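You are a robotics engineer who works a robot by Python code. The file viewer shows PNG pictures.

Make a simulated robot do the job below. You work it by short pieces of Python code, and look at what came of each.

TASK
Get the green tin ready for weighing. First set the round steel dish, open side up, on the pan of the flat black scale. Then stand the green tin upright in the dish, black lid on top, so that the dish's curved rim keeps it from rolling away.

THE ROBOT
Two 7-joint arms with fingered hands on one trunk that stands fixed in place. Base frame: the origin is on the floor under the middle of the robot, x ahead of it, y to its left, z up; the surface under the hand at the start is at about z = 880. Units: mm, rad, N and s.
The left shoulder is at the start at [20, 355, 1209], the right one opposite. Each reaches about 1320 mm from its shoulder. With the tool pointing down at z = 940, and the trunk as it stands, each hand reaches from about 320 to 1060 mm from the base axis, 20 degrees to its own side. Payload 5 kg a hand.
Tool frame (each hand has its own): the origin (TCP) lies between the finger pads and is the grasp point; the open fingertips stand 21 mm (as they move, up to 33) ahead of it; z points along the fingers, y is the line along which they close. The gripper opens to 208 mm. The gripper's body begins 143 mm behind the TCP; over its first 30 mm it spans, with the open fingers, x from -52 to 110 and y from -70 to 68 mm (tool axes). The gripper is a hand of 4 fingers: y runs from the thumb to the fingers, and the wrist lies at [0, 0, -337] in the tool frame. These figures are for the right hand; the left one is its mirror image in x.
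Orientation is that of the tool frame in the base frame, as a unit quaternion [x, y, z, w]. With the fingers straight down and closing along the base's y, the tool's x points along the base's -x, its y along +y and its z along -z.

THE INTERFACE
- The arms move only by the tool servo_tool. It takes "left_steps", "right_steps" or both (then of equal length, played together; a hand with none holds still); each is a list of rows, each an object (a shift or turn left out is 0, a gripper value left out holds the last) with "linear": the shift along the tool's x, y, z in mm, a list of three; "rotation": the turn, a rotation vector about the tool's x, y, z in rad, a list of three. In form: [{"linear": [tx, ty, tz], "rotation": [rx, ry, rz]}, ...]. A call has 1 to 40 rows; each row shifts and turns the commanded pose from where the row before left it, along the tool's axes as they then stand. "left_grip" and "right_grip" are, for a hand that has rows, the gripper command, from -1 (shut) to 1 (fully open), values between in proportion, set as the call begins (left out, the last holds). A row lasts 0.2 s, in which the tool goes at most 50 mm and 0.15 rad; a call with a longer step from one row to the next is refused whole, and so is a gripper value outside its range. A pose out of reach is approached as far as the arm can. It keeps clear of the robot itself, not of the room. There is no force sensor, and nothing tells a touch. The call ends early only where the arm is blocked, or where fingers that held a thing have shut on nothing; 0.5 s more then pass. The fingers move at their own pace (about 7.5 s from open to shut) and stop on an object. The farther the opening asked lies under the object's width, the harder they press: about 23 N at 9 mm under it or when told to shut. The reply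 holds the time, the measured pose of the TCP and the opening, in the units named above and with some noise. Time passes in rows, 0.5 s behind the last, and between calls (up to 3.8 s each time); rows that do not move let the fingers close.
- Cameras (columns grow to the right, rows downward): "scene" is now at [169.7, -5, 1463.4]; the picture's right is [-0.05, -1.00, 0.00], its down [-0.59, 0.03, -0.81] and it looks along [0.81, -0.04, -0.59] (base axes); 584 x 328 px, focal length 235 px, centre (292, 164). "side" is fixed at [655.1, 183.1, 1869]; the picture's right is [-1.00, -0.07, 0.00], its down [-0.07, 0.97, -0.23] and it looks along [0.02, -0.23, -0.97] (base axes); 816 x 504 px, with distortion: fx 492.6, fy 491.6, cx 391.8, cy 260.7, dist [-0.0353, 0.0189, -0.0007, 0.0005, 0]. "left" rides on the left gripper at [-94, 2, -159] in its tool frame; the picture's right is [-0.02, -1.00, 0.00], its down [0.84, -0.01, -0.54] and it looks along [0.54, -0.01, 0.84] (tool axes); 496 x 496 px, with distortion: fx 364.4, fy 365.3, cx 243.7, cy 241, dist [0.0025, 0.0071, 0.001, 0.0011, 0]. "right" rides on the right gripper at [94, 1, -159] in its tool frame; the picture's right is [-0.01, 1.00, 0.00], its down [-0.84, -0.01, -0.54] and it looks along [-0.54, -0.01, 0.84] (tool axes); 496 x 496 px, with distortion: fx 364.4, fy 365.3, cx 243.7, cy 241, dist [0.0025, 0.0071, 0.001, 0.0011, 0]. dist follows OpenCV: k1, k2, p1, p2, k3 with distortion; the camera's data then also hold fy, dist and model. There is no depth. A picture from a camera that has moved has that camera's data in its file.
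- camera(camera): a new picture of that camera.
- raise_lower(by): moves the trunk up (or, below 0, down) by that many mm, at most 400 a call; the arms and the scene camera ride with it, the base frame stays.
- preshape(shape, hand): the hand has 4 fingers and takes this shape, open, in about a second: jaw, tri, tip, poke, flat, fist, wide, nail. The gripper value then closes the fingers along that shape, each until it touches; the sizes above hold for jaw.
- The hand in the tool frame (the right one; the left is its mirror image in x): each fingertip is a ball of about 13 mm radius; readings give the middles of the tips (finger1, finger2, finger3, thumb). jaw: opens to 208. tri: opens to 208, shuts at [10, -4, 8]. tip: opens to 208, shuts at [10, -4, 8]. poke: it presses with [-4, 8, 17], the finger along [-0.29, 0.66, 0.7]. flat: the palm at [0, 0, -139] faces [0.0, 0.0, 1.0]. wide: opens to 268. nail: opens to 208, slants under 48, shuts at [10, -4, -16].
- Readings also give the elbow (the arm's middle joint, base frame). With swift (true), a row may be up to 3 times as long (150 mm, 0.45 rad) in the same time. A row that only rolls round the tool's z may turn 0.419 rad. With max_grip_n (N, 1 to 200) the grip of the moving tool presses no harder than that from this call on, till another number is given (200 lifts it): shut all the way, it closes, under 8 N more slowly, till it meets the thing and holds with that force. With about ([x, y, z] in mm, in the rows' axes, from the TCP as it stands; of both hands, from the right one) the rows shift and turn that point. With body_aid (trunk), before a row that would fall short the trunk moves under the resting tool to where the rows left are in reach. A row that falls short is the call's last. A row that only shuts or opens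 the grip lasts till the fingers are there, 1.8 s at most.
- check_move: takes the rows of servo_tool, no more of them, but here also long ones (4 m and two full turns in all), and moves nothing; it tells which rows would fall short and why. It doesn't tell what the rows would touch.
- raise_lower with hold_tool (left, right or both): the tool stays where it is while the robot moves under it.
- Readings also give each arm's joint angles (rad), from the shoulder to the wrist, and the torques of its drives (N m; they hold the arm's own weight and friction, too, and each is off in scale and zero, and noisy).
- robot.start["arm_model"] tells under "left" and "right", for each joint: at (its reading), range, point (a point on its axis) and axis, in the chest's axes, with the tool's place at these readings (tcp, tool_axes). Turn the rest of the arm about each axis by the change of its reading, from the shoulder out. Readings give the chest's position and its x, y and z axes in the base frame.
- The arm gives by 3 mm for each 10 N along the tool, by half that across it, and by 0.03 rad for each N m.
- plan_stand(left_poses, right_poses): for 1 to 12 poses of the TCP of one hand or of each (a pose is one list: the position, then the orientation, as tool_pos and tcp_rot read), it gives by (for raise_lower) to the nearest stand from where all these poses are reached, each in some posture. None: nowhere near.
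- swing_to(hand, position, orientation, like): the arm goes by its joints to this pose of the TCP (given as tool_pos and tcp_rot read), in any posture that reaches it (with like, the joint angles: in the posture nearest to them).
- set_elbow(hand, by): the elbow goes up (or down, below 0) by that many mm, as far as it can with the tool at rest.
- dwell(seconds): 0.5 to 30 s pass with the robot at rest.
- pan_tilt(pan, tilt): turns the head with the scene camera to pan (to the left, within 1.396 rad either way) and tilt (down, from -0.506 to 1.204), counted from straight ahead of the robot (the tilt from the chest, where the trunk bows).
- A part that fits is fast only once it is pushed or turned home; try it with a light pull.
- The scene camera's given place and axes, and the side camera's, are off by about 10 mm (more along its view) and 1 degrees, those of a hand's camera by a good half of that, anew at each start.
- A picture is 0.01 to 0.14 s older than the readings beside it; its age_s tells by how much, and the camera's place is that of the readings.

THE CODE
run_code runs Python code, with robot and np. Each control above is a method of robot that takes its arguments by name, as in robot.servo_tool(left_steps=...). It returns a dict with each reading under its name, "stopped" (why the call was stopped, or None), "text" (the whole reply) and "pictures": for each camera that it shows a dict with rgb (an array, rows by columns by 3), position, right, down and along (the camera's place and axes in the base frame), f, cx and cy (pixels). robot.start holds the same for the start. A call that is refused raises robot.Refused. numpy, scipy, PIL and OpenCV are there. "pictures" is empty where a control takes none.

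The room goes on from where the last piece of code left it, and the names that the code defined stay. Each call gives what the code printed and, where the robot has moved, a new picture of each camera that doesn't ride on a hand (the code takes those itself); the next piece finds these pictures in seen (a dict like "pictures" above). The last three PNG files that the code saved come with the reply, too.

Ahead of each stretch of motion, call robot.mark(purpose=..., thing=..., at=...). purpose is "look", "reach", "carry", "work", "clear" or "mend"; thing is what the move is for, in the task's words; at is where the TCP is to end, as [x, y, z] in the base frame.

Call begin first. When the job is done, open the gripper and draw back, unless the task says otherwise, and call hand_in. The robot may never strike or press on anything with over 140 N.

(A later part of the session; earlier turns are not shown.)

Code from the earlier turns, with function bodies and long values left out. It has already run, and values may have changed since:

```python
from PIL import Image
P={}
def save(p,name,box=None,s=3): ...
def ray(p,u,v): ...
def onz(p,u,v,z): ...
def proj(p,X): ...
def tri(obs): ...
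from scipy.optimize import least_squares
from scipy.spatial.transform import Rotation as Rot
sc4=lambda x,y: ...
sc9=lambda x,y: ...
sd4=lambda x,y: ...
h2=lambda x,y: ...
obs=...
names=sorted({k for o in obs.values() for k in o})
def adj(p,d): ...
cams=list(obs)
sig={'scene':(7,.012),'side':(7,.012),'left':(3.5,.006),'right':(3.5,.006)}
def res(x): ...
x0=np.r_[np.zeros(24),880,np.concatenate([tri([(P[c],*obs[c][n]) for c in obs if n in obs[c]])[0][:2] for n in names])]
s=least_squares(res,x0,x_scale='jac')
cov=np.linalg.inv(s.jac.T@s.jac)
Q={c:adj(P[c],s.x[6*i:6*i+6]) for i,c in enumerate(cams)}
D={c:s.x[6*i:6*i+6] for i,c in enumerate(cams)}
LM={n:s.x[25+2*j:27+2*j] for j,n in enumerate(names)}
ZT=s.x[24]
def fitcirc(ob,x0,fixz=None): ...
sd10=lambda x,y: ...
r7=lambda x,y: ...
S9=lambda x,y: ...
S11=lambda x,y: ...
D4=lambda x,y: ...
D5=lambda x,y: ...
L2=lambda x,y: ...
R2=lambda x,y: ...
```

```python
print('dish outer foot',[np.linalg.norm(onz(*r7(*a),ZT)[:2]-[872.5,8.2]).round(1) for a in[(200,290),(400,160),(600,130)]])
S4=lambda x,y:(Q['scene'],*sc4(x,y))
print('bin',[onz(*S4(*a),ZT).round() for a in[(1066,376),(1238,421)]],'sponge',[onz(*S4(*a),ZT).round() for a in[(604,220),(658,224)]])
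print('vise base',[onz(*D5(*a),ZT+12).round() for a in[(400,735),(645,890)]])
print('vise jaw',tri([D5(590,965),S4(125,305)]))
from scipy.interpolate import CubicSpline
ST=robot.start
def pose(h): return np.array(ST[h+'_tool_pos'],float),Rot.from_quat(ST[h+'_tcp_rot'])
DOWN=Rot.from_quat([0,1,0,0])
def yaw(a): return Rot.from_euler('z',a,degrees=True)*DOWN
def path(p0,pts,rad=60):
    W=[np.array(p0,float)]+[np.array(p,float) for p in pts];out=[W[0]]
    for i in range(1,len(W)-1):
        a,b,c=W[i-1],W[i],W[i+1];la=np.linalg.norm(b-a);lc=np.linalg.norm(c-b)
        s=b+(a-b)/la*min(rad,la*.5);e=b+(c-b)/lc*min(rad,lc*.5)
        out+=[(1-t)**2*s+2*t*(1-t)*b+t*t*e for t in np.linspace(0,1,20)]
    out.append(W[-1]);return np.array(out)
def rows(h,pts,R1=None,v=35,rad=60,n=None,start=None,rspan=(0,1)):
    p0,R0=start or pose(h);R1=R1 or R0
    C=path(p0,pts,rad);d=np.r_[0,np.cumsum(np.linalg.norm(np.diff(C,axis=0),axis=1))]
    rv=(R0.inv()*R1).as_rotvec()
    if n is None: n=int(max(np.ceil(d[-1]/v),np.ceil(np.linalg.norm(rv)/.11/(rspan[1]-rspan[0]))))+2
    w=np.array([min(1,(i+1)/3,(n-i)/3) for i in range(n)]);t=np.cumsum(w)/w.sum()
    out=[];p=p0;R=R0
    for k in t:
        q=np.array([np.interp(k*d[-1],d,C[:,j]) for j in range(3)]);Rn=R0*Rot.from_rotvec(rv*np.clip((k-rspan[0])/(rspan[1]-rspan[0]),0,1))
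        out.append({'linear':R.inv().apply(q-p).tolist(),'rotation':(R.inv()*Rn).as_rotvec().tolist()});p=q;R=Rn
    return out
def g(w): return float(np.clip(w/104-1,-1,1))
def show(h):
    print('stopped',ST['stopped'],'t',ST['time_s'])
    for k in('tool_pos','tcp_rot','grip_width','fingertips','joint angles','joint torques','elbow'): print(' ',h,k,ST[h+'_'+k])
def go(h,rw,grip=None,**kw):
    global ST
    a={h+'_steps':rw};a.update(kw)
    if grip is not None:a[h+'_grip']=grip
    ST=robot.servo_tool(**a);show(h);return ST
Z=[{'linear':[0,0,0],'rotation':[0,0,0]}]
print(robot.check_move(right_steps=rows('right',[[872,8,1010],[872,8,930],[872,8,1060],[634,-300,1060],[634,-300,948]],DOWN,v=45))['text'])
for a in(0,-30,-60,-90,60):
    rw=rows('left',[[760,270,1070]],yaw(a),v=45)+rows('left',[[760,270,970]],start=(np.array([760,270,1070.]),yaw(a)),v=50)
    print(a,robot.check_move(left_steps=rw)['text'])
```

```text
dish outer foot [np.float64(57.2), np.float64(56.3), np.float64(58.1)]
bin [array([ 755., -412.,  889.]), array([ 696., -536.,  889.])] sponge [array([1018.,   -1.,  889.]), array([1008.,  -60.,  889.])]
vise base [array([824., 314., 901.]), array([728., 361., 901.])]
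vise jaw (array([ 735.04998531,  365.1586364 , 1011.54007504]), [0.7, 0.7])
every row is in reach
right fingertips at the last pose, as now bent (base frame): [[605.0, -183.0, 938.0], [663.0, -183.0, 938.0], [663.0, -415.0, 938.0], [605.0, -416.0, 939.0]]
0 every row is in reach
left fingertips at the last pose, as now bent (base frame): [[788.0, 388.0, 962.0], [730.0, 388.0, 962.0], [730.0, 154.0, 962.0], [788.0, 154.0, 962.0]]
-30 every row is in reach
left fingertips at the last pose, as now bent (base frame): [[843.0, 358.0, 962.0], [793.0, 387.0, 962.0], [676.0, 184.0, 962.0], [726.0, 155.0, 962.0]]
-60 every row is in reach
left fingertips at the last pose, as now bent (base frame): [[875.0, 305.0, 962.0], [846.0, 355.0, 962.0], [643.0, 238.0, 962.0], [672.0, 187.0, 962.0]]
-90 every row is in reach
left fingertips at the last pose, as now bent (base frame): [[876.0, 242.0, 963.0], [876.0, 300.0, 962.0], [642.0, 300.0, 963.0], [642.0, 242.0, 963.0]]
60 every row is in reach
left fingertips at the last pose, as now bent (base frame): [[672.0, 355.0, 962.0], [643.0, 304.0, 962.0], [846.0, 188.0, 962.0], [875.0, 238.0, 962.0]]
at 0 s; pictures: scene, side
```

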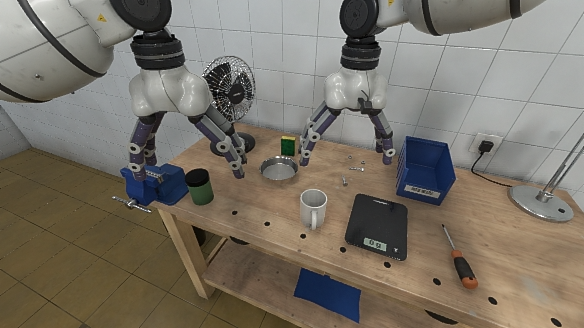

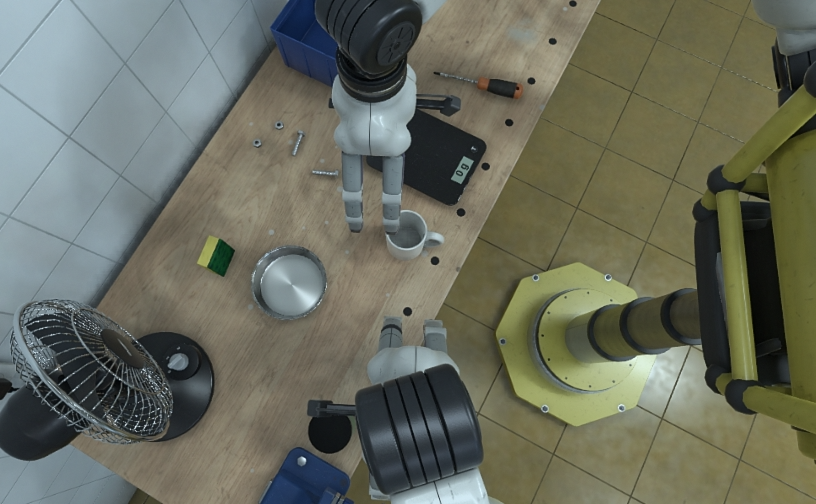

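```python
robot.mark(purpose='reach',thing='round steel dish',at=[872,8,932])
go('right',rows('right',[[872.3,8,1050],[872.3,8,995]],DOWN,v=35),grip=g(176))
# hand camera corrections, expressed in the tool frame
DT={c:(DOWN.inv().apply(D[c][:3]),DOWN.inv().apply(D[c][3:])) for c in('left','right')}
def cam(c):
    p=robot.camera(camera=c)['pictures'][c]
    if c in DT:
        R=pose(c)[1];return adj(p,np.r_[R.apply(DT[c][0]),R.apply(DT[c][1])]),p
    return adj(p,D[c]),p
from PIL import ImageDraw
def over(p,name,circs=(),pts=(),box=None,s=2):
    im=Image.fromarray(np.asarray(p['rgb']).astype(np.uint8));b=box or (0,0,im.width,im.height)
    im=im.crop(b);im=im.resize((int(im.width*s),int(im.height*s)),Image.LANCZOS);d=ImageDraw.Draw(im)
    t=np.linspace(0,2*np.pi,48,endpoint=False)
    X=[np.c_[x+r*np.cos(t),y+r*np.sin(t),z+0*t] for x,y,z,r in circs]+[np.atleast_2d(q) for q in pts]
    if X:
        for u,v in (proj(p,np.vstack(X))-b[:2])*s: d.ellipse([u-1.5,v-1.5,u+1.5,v+1.5],fill=(255,0,0))
    im.save(name)
q1,p1=cam('right')
over(q1,'a.png',[(872.1,8.1,932.1,74.4),(872.6,8,902.7,62.1)],[[873.3,8.8,901]]+[np.r_[v,ZT] for v in LM.values()])
```

```text
stopped None t 2.7
  right tool_pos [871.2, 7.2, 993.8]
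  right tcp_rot [0.0, 1.0, -0.002, -0.001]
  right grip_width 172.1
  right fingertips [[29.3, 101.1, 8.2], [-28.5, 100.7, 8.1], [-29.6, -101.1, 8.0], [28.5, -101.2, 8.0]]
  right joint angles [1.944, -0.094, -2.176, 0.784, -0.852, 1.435, 2.279]
  right joint torques [72.9, 6.5, 17.24, -20.48, -0.49, -0.08, 0.16]
  right elbow [496.7, -275.9, 1372.0]
at 3 s; pictures: scene, side, a.png
```

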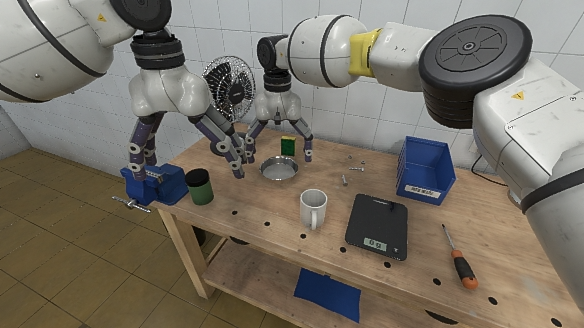

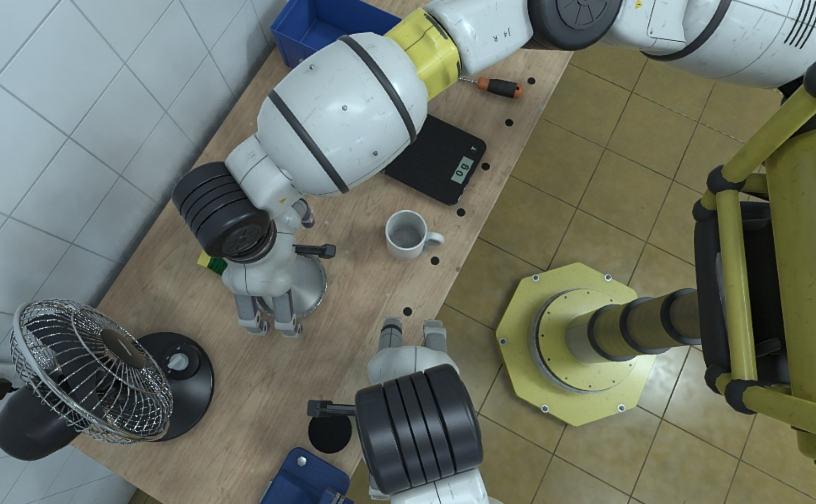

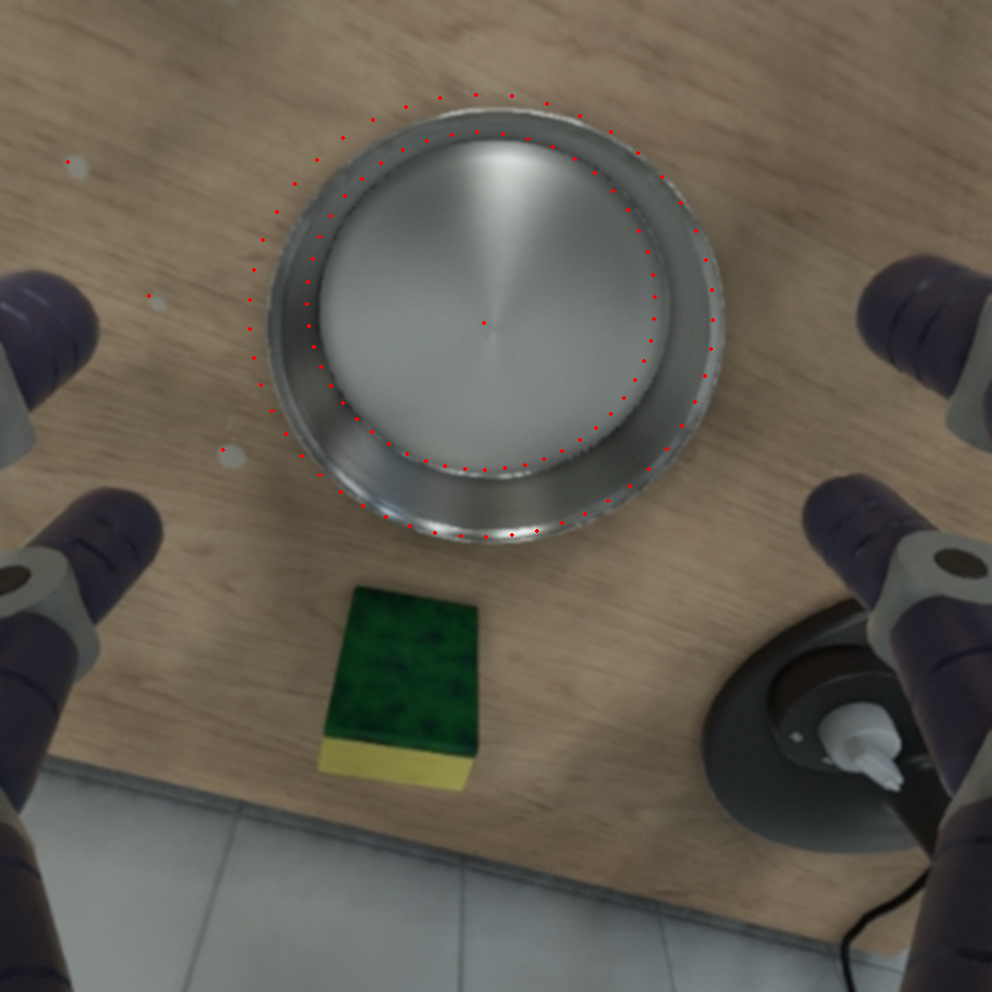

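```python
views=[(c,P[c],DOWN,obs[c]) for c in cams]
views.append(('right',p1,pose('right')[1],dict(D=h2(77,167),E=h2(157,303),F=h2(232,457))))
def corr(c,p,R,x):
    i=cams.index(c);d=x[6*i:6*i+6]
    if c in DT:
        M=R*DOWN.inv();d=np.r_[M.apply(d[:3]),M.apply(d[3:])]
    return adj(p,d)
def res2(x):
    r=[];zt=x[24]
    for i,c in enumerate(cams):
        d=x[6*i:6*i+6];r+=list(d[:3]/sig[c][0])+list(d[3:]/sig[c][1])
    for c,p,R,ob in views:
        q=corr(c,p,R,x)
        for n,uv in ob.items():
            j=names.index(n);X=np.r_[x[25+2*j:27+2*j],zt+(4 if n[0]=='n' else 0)]
            r+=list((proj(q,X)[0]-uv)/0.5)
    r.append((zt-880)/10)
    return np.array(r)
def refit():
    global s,Q,D,DT,LM,ZT
    s=least_squares(res2,s.x,x_scale='jac')
    cov=np.linalg.inv(s.jac.T@s.jac);print(s.cost,s.x[24],np.sqrt(np.diag(cov))[24:27]);print(s.x[:24].reshape(4,6).round(4))
    D={c:s.x[6*i:6*i+6] for i,c in enumerate(cams)};Q={c:adj(P[c],D[c]) for c in cams}
    DT={c:(DOWN.inv().apply(D[c][:3]),DOWN.inv().apply(D[c][3:])) for c in('left','right')}
    LM={n:s.x[25+2*j:27+2*j] for j,n in enumerate(names)};ZT=s.x[24]
refit()
q1=corr('right',p1,pose('right')[1],s.x);N2=lambda x,y:(q1,x/2,y/2)
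print('dish floor centre',tri([sd10(517,498),r7(490,465),N2(494,328)]))
print('rim',fitcirc([sd10(*a) for a in[(500,98),(112,480),(490,851),(876,490),(250,190),(770,210),(770,730),(220,750)]]+[r7(*a) for a in[(85,620),(450,907),(680,165),(300,290),(940,245),(700,848),(180,820)]]+[N2(*a) for a in[(500,107),(267,320),(726,320),(495,545),(335,172),(660,175),(350,495),(640,493)]],[860,0,920,70]))
print('floor',fitcirc([sd10(*a) for a in[(520,195),(208,500),(510,803),(828,500),(300,295),(740,275)]]+[r7(*a) for a in[(430,745),(125,560),(700,650),(250,710)]]+[N2(*a) for a in[(500,140),(320,305),(669,305),(495,475)]],[860,0,890,60]))
print('lid',fitcirc([D5(*a) for a in[(441,655),(548,768),(660,655),(470,730),(630,730),(462,592),(640,592)]]+[S9(*a) for a in[(270,257),(137,345),(200,272),(345,300),(220,385),(310,355)]]+[L2(*a) for a in[(335,45),(255,5),(290,35),(380,35)]],[770,290,990,38])[0])
print('disp',tri([S11(325,632),D4(1084,356)]),tri([S11(570,705),D4(1136,263)]),'logo',tri([S11(500,245),R2(151,229)]))
p,R=pose('right')
over(q1,'a.png',[],[p+R.apply(ST['right_fingertips'])])
```

```text
12.535552272297767 885.4715630159341 [2.83275554 2.5287023  2.74273223]
[[-13.1546   1.3025   9.6983  -0.0087   0.0061   0.0029]
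 [ -2.6971   0.1461   3.0698  -0.0019  -0.0112  -0.0034]
 [  1.5533   0.6556  -1.7521   0.0016  -0.0011   0.002 ]
 [  2.4266  -0.9842  -2.1719   0.0112  -0.0058  -0.0035]]
dish floor centre (array([877.42017548,   9.96905206, 897.65875552]), [0.7, 0.2, 0.8])
rim (array([877.1,   9.7, 927.6,  75.4]), array([ 0.7, -1.3, -0.6,  1.3,  0.8, -0.1,  1.5, -1.3,  0.9, -0. , -0.6,
       -0.4, -1.4, -2.1,  0. ,  0.1, -1.3,  1.5,  2. , -0.9,  0. , -0.2,
        1.5]))
floor (array([877.1,   9.6, 898.6,  63.1]), array([ 0.4,  0. , -1.3, -0.4,  0.1,  0.3,  0. ,  0.2, -0.7, -0.2,  0.2,
       -0.9,  1.8,  0.3]))
lid [762.4 273.8 988.1  36.9]
disp (array([ 566.20257159, -237.38993766,  903.41183039]), [0.4, 0.4]) (array([ 540.67002887, -292.25911128,  905.01607422]), [0.0, 0.0]) logo (array([ 701.47559499, -332.08943284,  904.53583387]), [0.6, 0.6])
at 3 s; pictures: a.png
```

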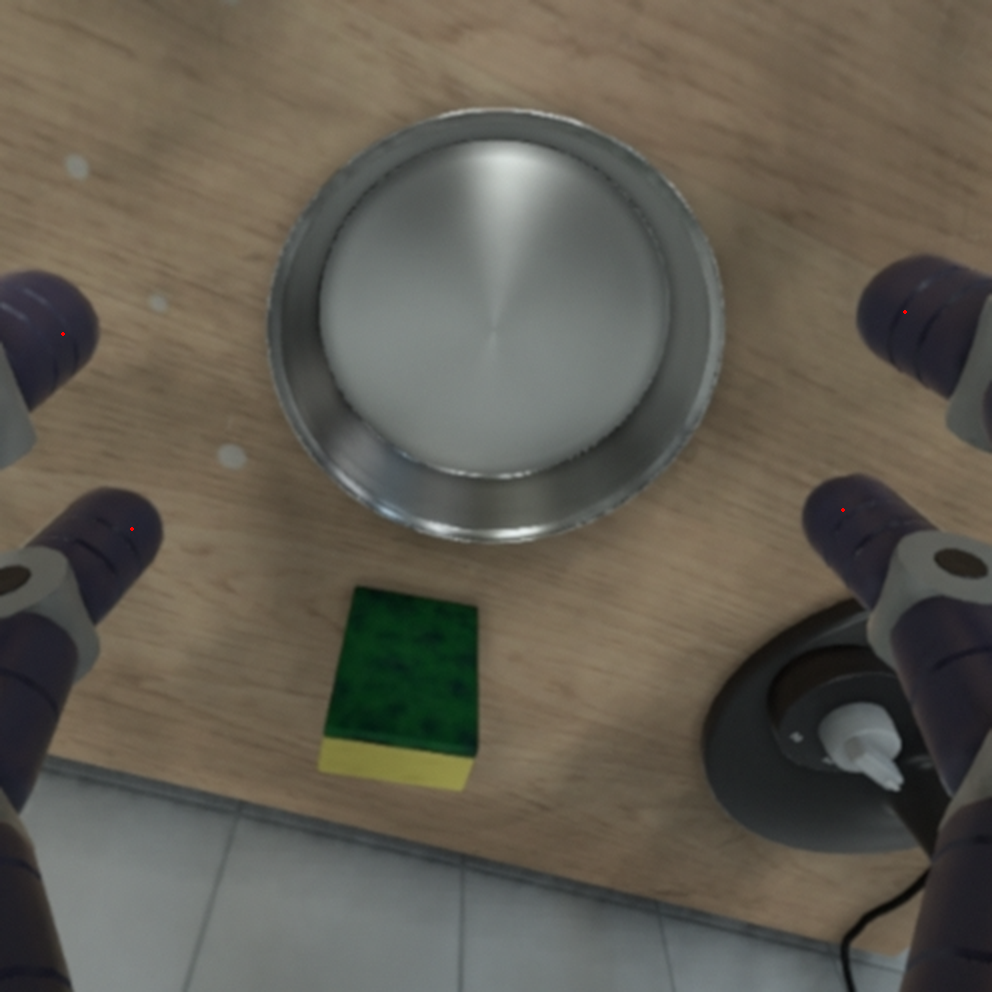

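```python
robot.mark(purpose='reach',thing='round steel dish',at=[877,10.5,922])
go('right',rows('right',[[877,10.5,960],[877,10.5,922]],DOWN,v=20))
go('right',Z*2,grip=-1,max_grip_n=16)
q2,p2=cam('right');p,R=pose('right')
over(q2,'a.png',[(877.1,9.7,927.6,75.4)],[[877.4,10,897.7],p+R.apply(ST['right_fingertips'])])
over(cam('scene')[0],'b.png',box=(220,110,340,200),s=8)
```

```text
stopped None t 4.4
  right tool_pos [878.1, 13.4, 922.2]
  right tcp_rot [0.0, 1.0, 0.003, 0.003]
  right grip_width 172.1
  right fingertips [[29.3, 101.1, 8.2], [-28.5, 100.7, 8.1], [-29.6, -101.1, 8.0], [28.5, -101.2, 8.0]]
  right joint angles [1.869, -0.099, -2.196, 0.796, -0.887, 1.351, 2.292]
  right joint torques [72.69, 5.73, 17.7, -18.96, -0.39, 0.22, 0.14]
  right elbow [509.4, -274.5, 1333.0]
stopped None t 6.8
  right tool_pos [877.8, 13.7, 921.9]
  right tcp_rot [0.0, 1.0, 0.004, 0.003]
  right grip_width 127.1
  right fingertips [[29.0, 75.0, 8.6], [-29.6, 75.5, 8.3], [-29.3, -77.8, 7.5], [30.0, -76.7, 8.3]]
  right joint angles [1.869, -0.098, -2.194, 0.798, -0.885, 1.349, 2.292]
  right joint torques [74.18, 5.68, 17.47, -19.25, -0.79, 0.18, 0.22]
  right elbow [507.8, -277.0, 1337.0]
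at 7 s; pictures: scene, side, a.png, b.png
```

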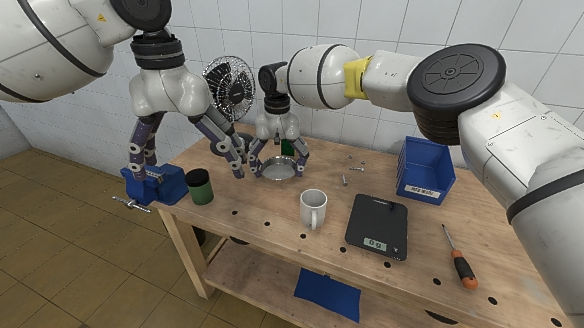

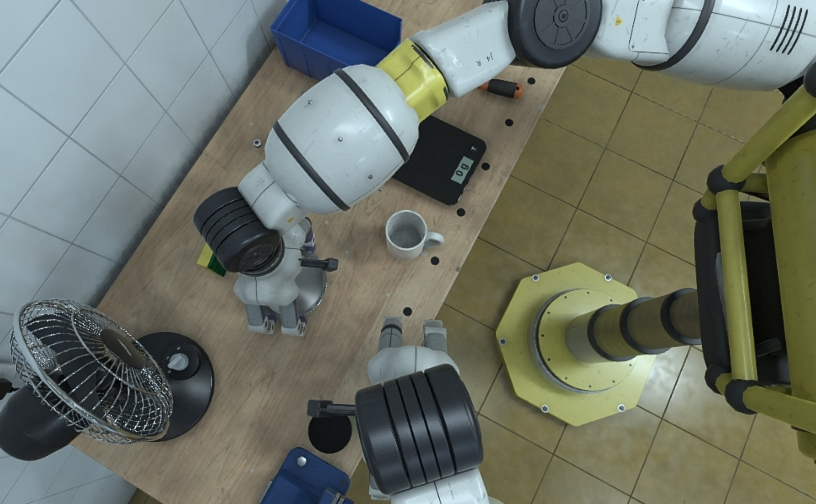

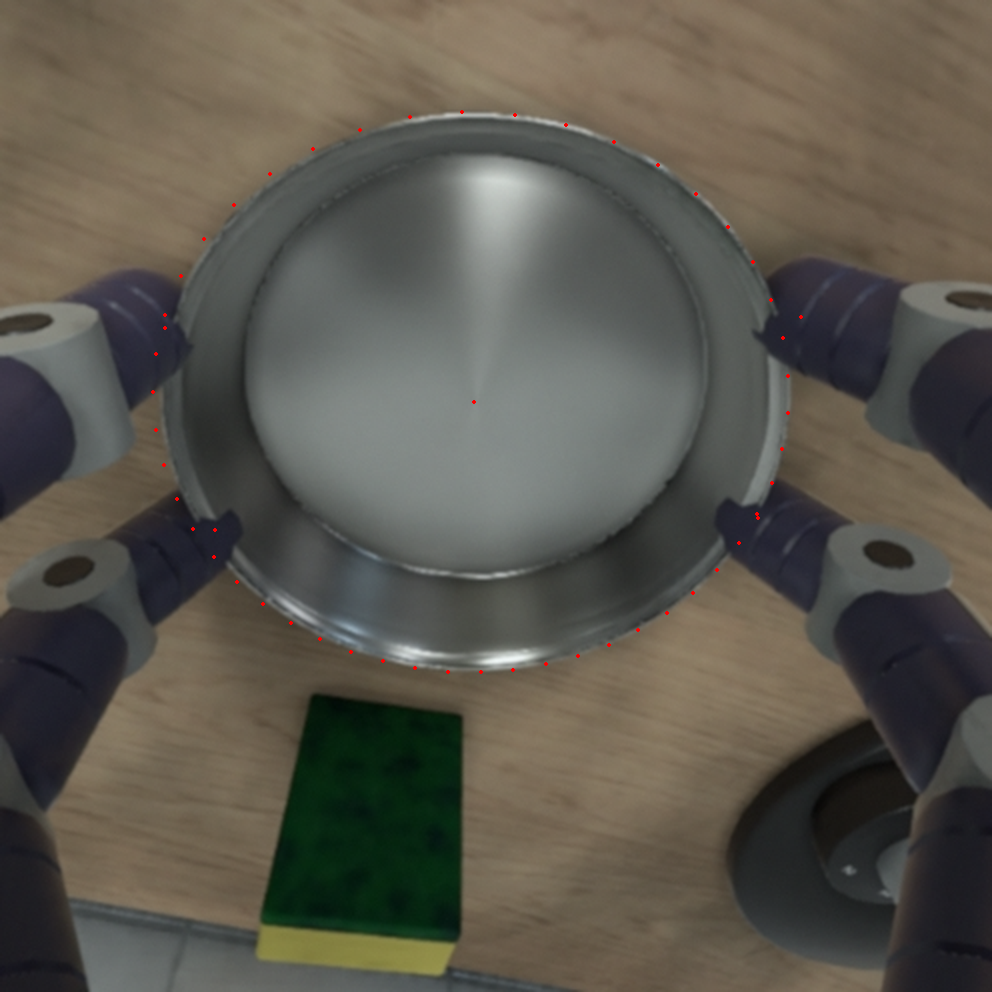

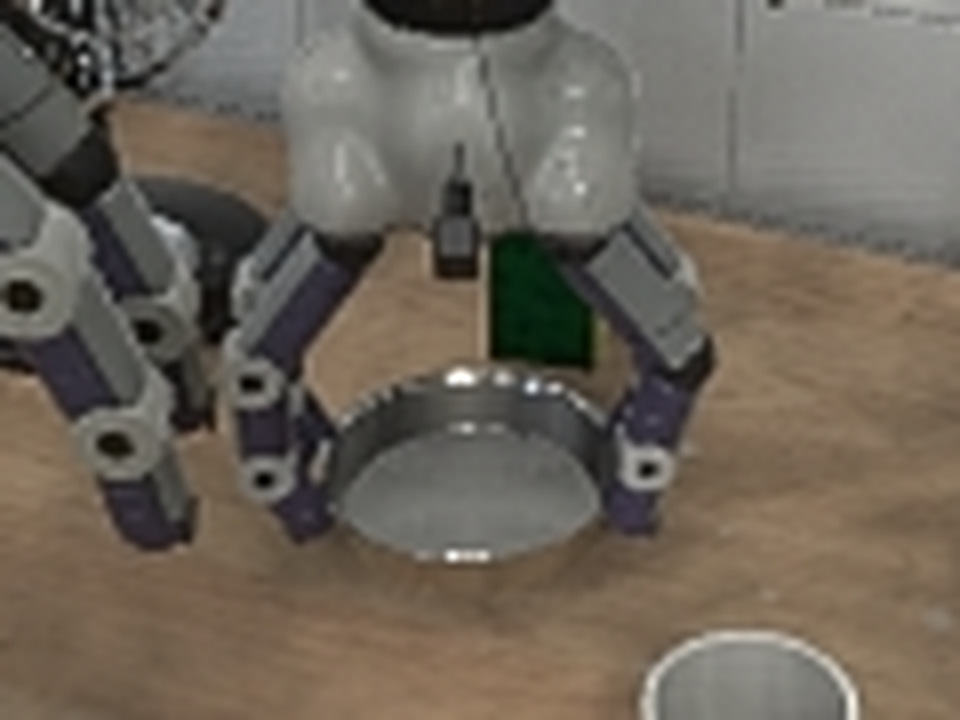

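```python
pg,Rg=pose('right')
robot.mark(purpose='carry',thing='round steel dish',at=[636,-300,941])
go('right',rows('right',[[877,12,1055],[636,-300,1055],[636,-300,975]],Rg,v=30,rad=70))
q3,p3=cam('right');p,R=pose('right')
dc=Rg.inv().apply(np.array([877.4,10.6,927.6])-pg)
c=p+R.apply(dc);print(c)
over(q3,'a.png',[(*c,75)],[p+R.apply(ST['right_fingertips'])]+[np.r_[v,ZT] for v in LM.values()])
over(cam('scene')[0],'b.png',[(636,-302,904.5,60)],box=(310,140,450,270),s=7)
```

```text
stopped None t 11.5
  right tool_pos [636.6, -300.7, 978.5]
  right tcp_rot [0.0, 1.0, 0.003, 0.003]
  right grip_width 126.9
  right fingertips [[29.0, 75.0, 8.6], [-29.6, 75.5, 8.3], [-29.3, -77.8, 7.5], [30.0, -76.7, 8.3]]
  right joint angles [2.244, 0.695, -2.227, 1.913, -1.14, 1.244, 2.548]
  right joint torques [55.86, -9.88, 27.56, -15.3, -0.51, -0.1, 0.18]
  right elbow [354.6, -656.6, 1447.5]
[ 636.19998143 -303.78859165  984.20618846]
at 12 s; pictures: scene, side, a.png, b.png
```

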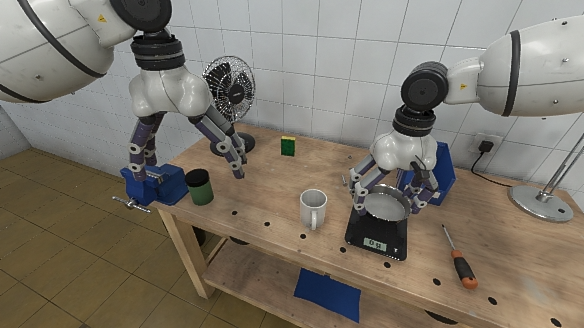

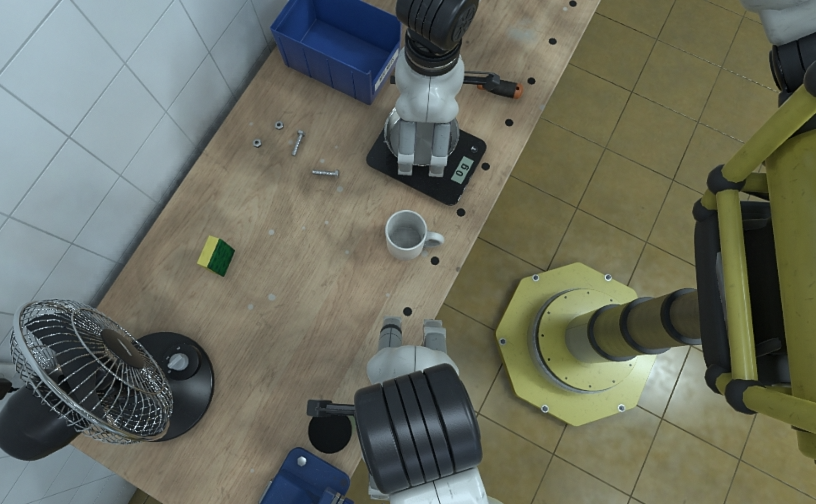

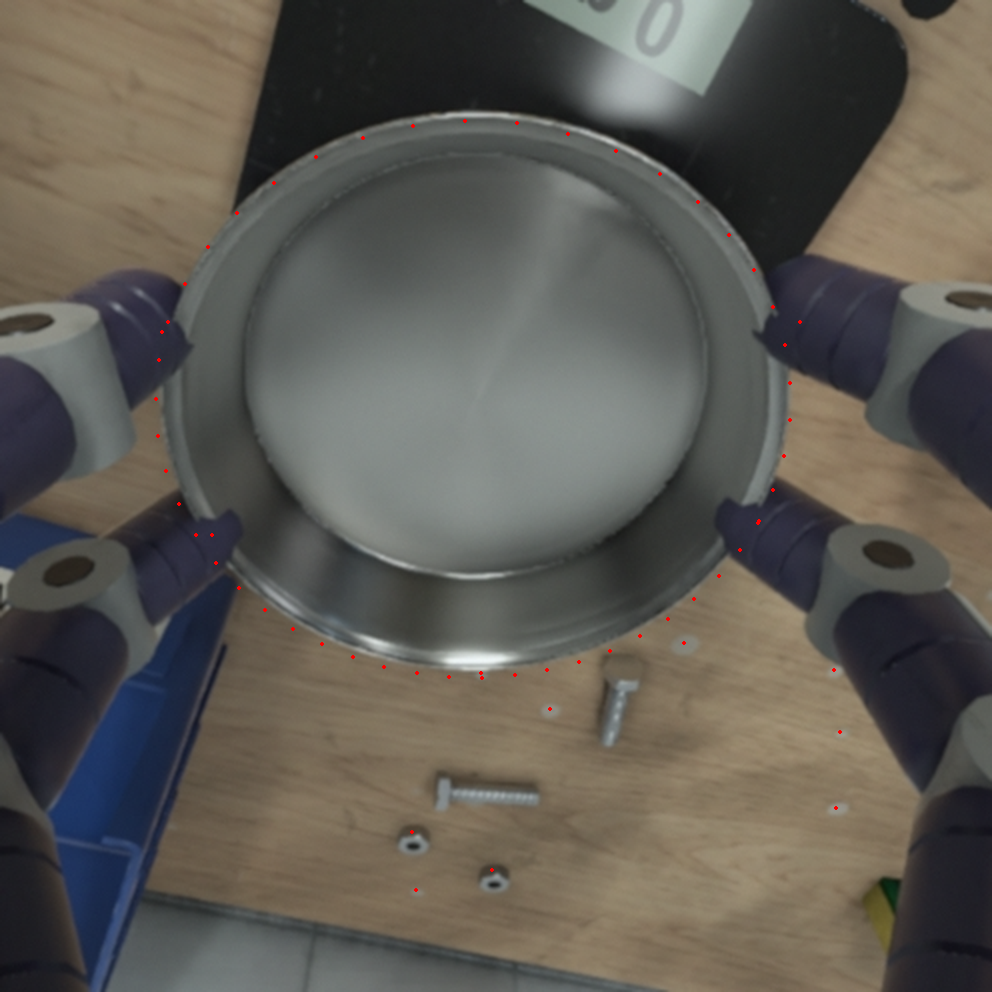

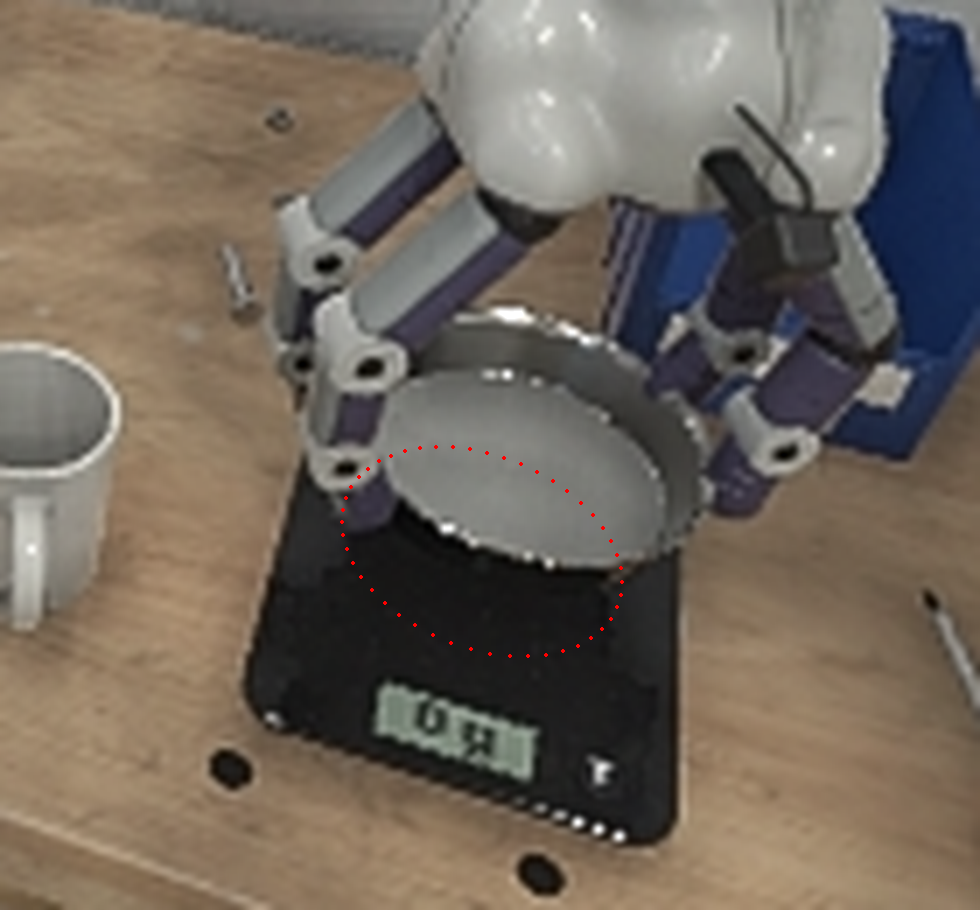

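```python
X,e=tri([S11(325,632),D4(1084,356),(q3,705/2,96/2)]);print(X,e)
zp=pg[2]+float(np.clip(X[2]-ZT,17,21));print(zp)
go('right',rows('right',[[636,-299.5,zp]],None,v=9))
over(cam('right')[0],'a.png')
over(cam('side')[0],'b.png',box=(350,90,500,220),s=6)
```

```text
[ 565.9380871  -237.00689519  904.06934025] [0.3, 0.6, 0.3]
940.4977772292187
stopped None t 13.2
  right tool_pos [635.5, -299.6, 941.4]
  right tcp_rot [0.0, 1.0, 0.003, 0.003]
  right grip_width 126.9
  right fingertips [[29.0, 75.0, 8.6], [-29.6, 75.5, 8.3], [-29.3, -77.8, 7.5], [30.0, -76.7, 8.3]]
  right joint angles [2.201, 0.691, -2.244, 1.93, -1.185, 1.197, 2.574]
  right joint torques [54.94, -9.49, 27.86, -12.95, -0.73, -0.22, 0.01]
  right elbow [366.0, -655.7, 1435.3]
at 13 s; pictures: scene, side, a.png, b.png
```

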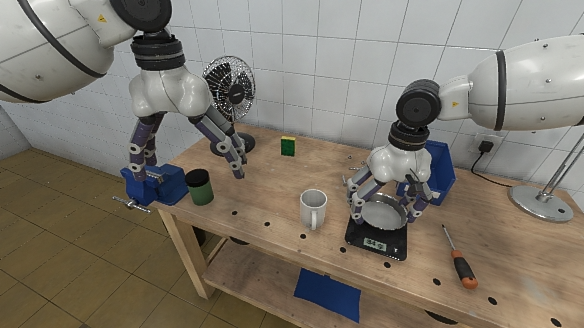

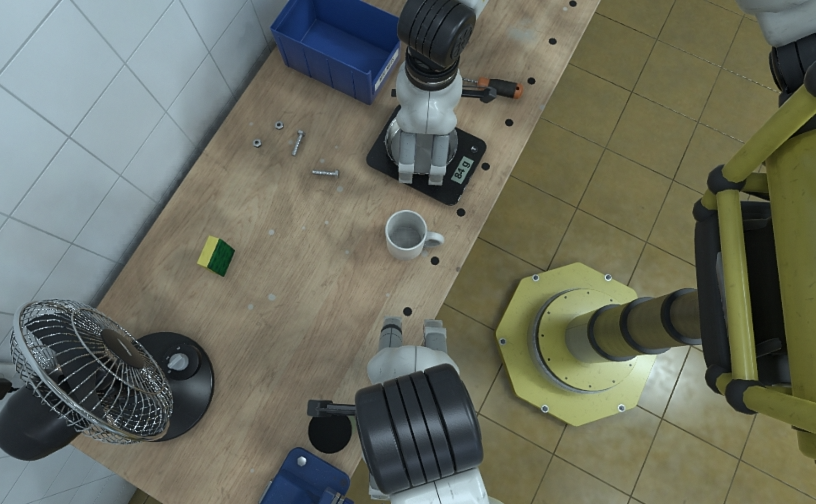

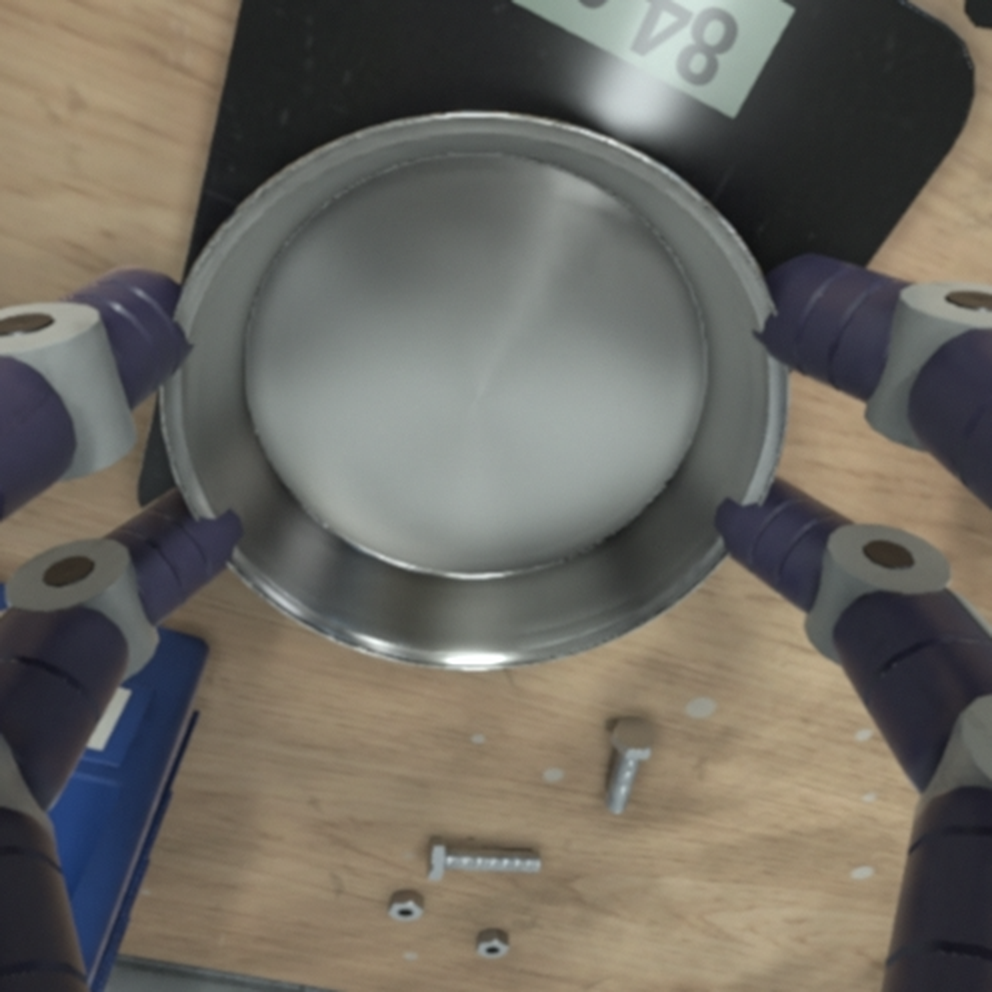

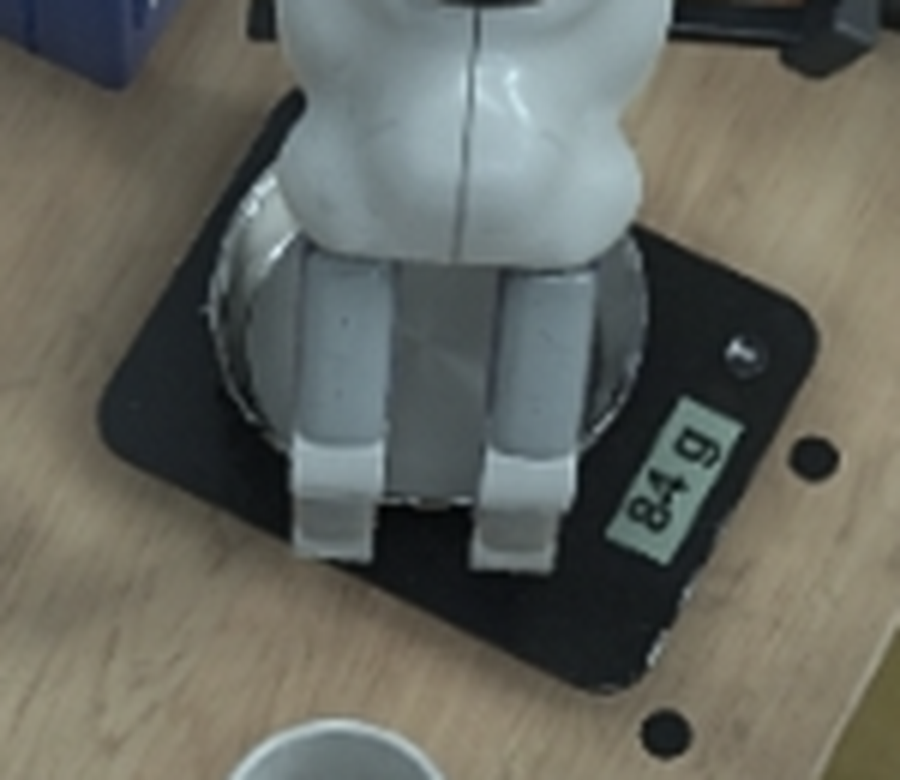

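```python
robot.mark(purpose='clear',thing='round steel dish',at=[720,-545,1130])
go('right',Z,grip=g(168))
go('right',rows('right',[[636,-300,1100],[720,-545,1130]],None,v=35,rad=70))
qs=cam('side')[0];qc=cam('scene')[0]
over(qs,'a.png',[(635,-302.5,946.5,75)],box=(350,90,500,220),s=7)
over(qc,'b.png',[(635,-302.5,946.5,75)],box=(335,180,425,270),s=11)
```

```text
stopped None t 14.6
  right tool_pos [635.6, -299.7, 941.2]
  right tcp_rot [0.0, 1.0, 0.003, 0.003]
  right grip_width 168.4
  right fingertips [[28.8, 96.8, 9.4], [-28.3, 97.1, 8.2], [-29.2, -96.3, 8.1], [29.9, -96.8, 8.2]]
  right joint angles [2.201, 0.691, -2.244, 1.93, -1.187, 1.197, 2.574]
  right joint torques [54.21, -9.52, 28.07, -14.36, -0.51, -0.06, 0.25]
  right elbow [366.0, -655.7, 1435.3]
stopped None t 17.9
  right tool_pos [720.7, -546.8, 1128.6]
  right tcp_rot [0.0, 1.0, 0.006, 0.002]
  right grip_width 168.4
  right fingertips [[28.8, 96.8, 9.4], [-28.3, 97.1, 8.2], [-29.2, -96.3, 8.1], [29.9, -96.8, 8.2]]
  right joint angles [2.309, 0.897, -2.161, 1.492, -1.129, 1.621, 2.046]
  right joint torques [53.5, -22.98, 27.46, -14.19, -0.5, -0.23, 0.17]
  right elbow [288.0, -733.3, 1420.8]
at 18 s; pictures: scene, side, a.png, b.png
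```

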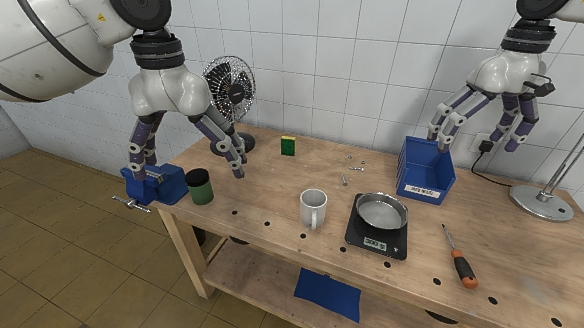

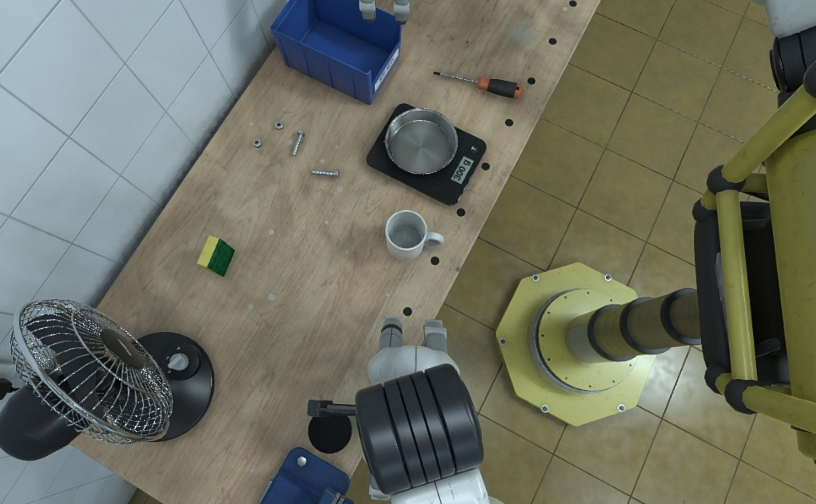

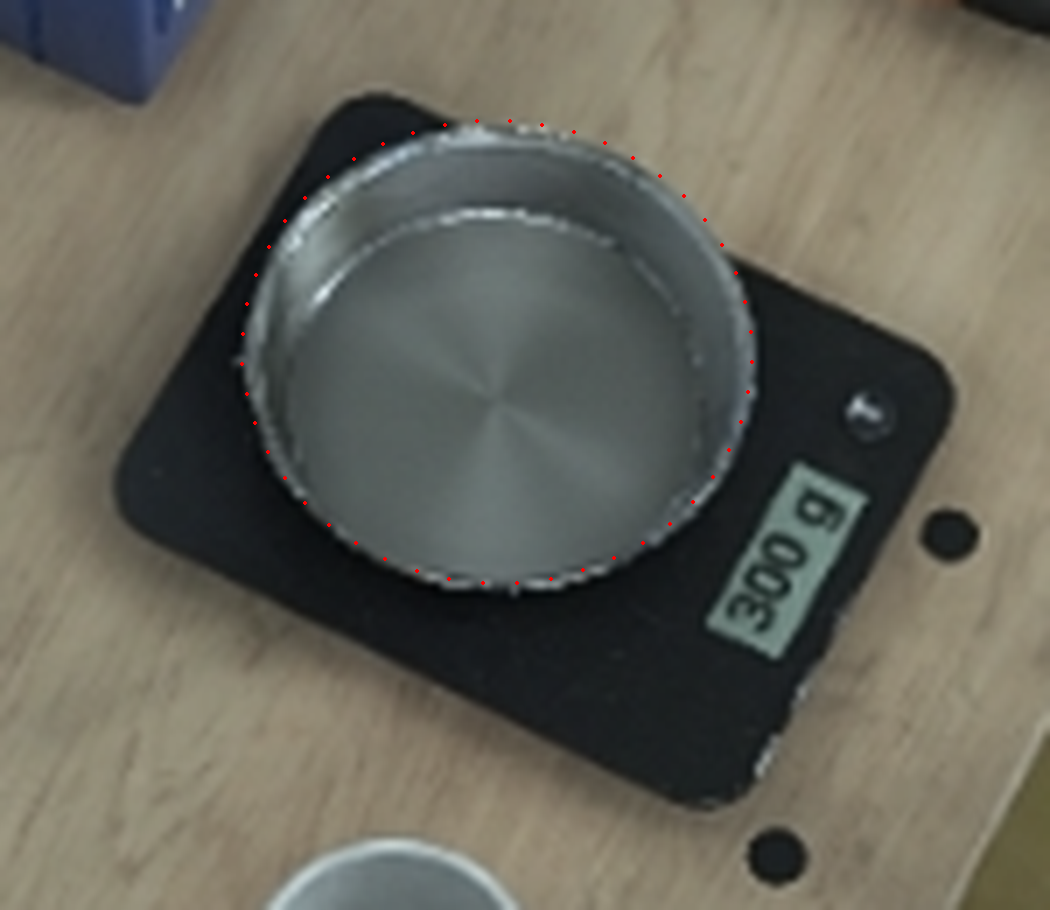

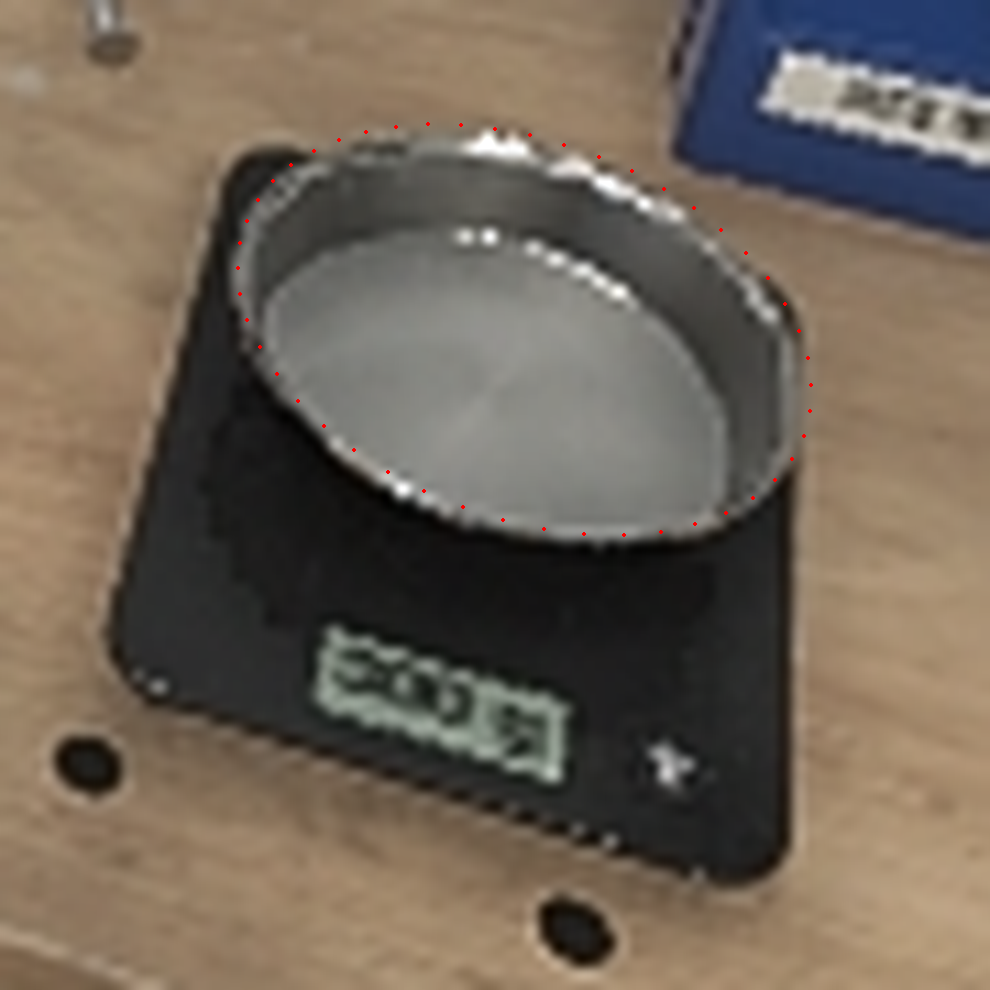

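```python
print(tri([(qs,350+497/7,90+400/7),(qc,335+493/11,180+400/11)]))
T=np.array([762.4,273.8,0])
for a in(65,25,0):
    rw=rows('left',[T+[0,0,1070]],yaw(65),n=8)+rows('left',[T+[0,0,953]],start=(T+[0,0,1070],yaw(65)),n=4)+rows('left',[T+[0,0,1090],[635,-301,1090],[635,-301,984]],yaw(a),start=(T+[0,0,953],yaw(65)),n=24,rspan=(.15,.85))
    print(a,robot.check_move(left_steps=rw)['text'])
over(qc,'a.png',box=(100,145,230,225),s=9)
over(qs,'b.png',box=(240,400,380,504),s=8)
```

```text
(array([ 633.36134012, -302.9081898 ,  912.56564686]), [0.1, 0.1])
65 left hand would fall short: row 32, 33, 34, 35, 36 (row 32: the arm would meet the robot's body; short by 30.0 mm and 0.0 rad; no clear posture reaches the last pose from here; it does with the tool turned by [-0.105, -0.244, 0.0] rad about the base axes; with body_aid the robot looks for a place from which the rows are in reach)
left fingertips at the last pose, as now bent (base frame): [[541.0, -225.0, 976.0], [516.0, -277.0, 976.0], [728.0, -376.0, 976.0], [753.0, -324.0, 976.0]]
25 left hand would fall short: row 32, 33, 34, 35, 36 (row 32: the arm would meet the robot's body; short by 28.0 mm and 0.017 rad; no clear posture reaches the last pose from here; it does with the tool turned by [-0.244, -0.105, 0.0] rad about the base axes; with body_aid the robot looks for a place from which the rows are in reach)
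left fingertips at the last pose, as now bent (base frame): [[611.0, -181.0, 976.0], [558.0, -206.0, 976.0], [657.0, -418.0, 976.0], [710.0, -393.0, 976.0]]
0 left hand would fall short: row 32, 33, 34, 35, 36 (row 32: the arm would meet the robot's body; short by 28.0 mm and 0.035 rad; no clear posture reaches the last pose from here; it does with the tool turned by [-0.262, 0.0, 0.0] rad about the base axes; with body_aid the robot looks for a place from which the rows are in reach)
left fingertips at the last pose, as now bent (base frame): [[663.0, -183.0, 976.0], [605.0, -183.0, 976.0], [605.0, -417.0, 976.0], [663.0, -417.0, 976.0]]
at 18 s; pictures: scene, side, a.png, b.png
```

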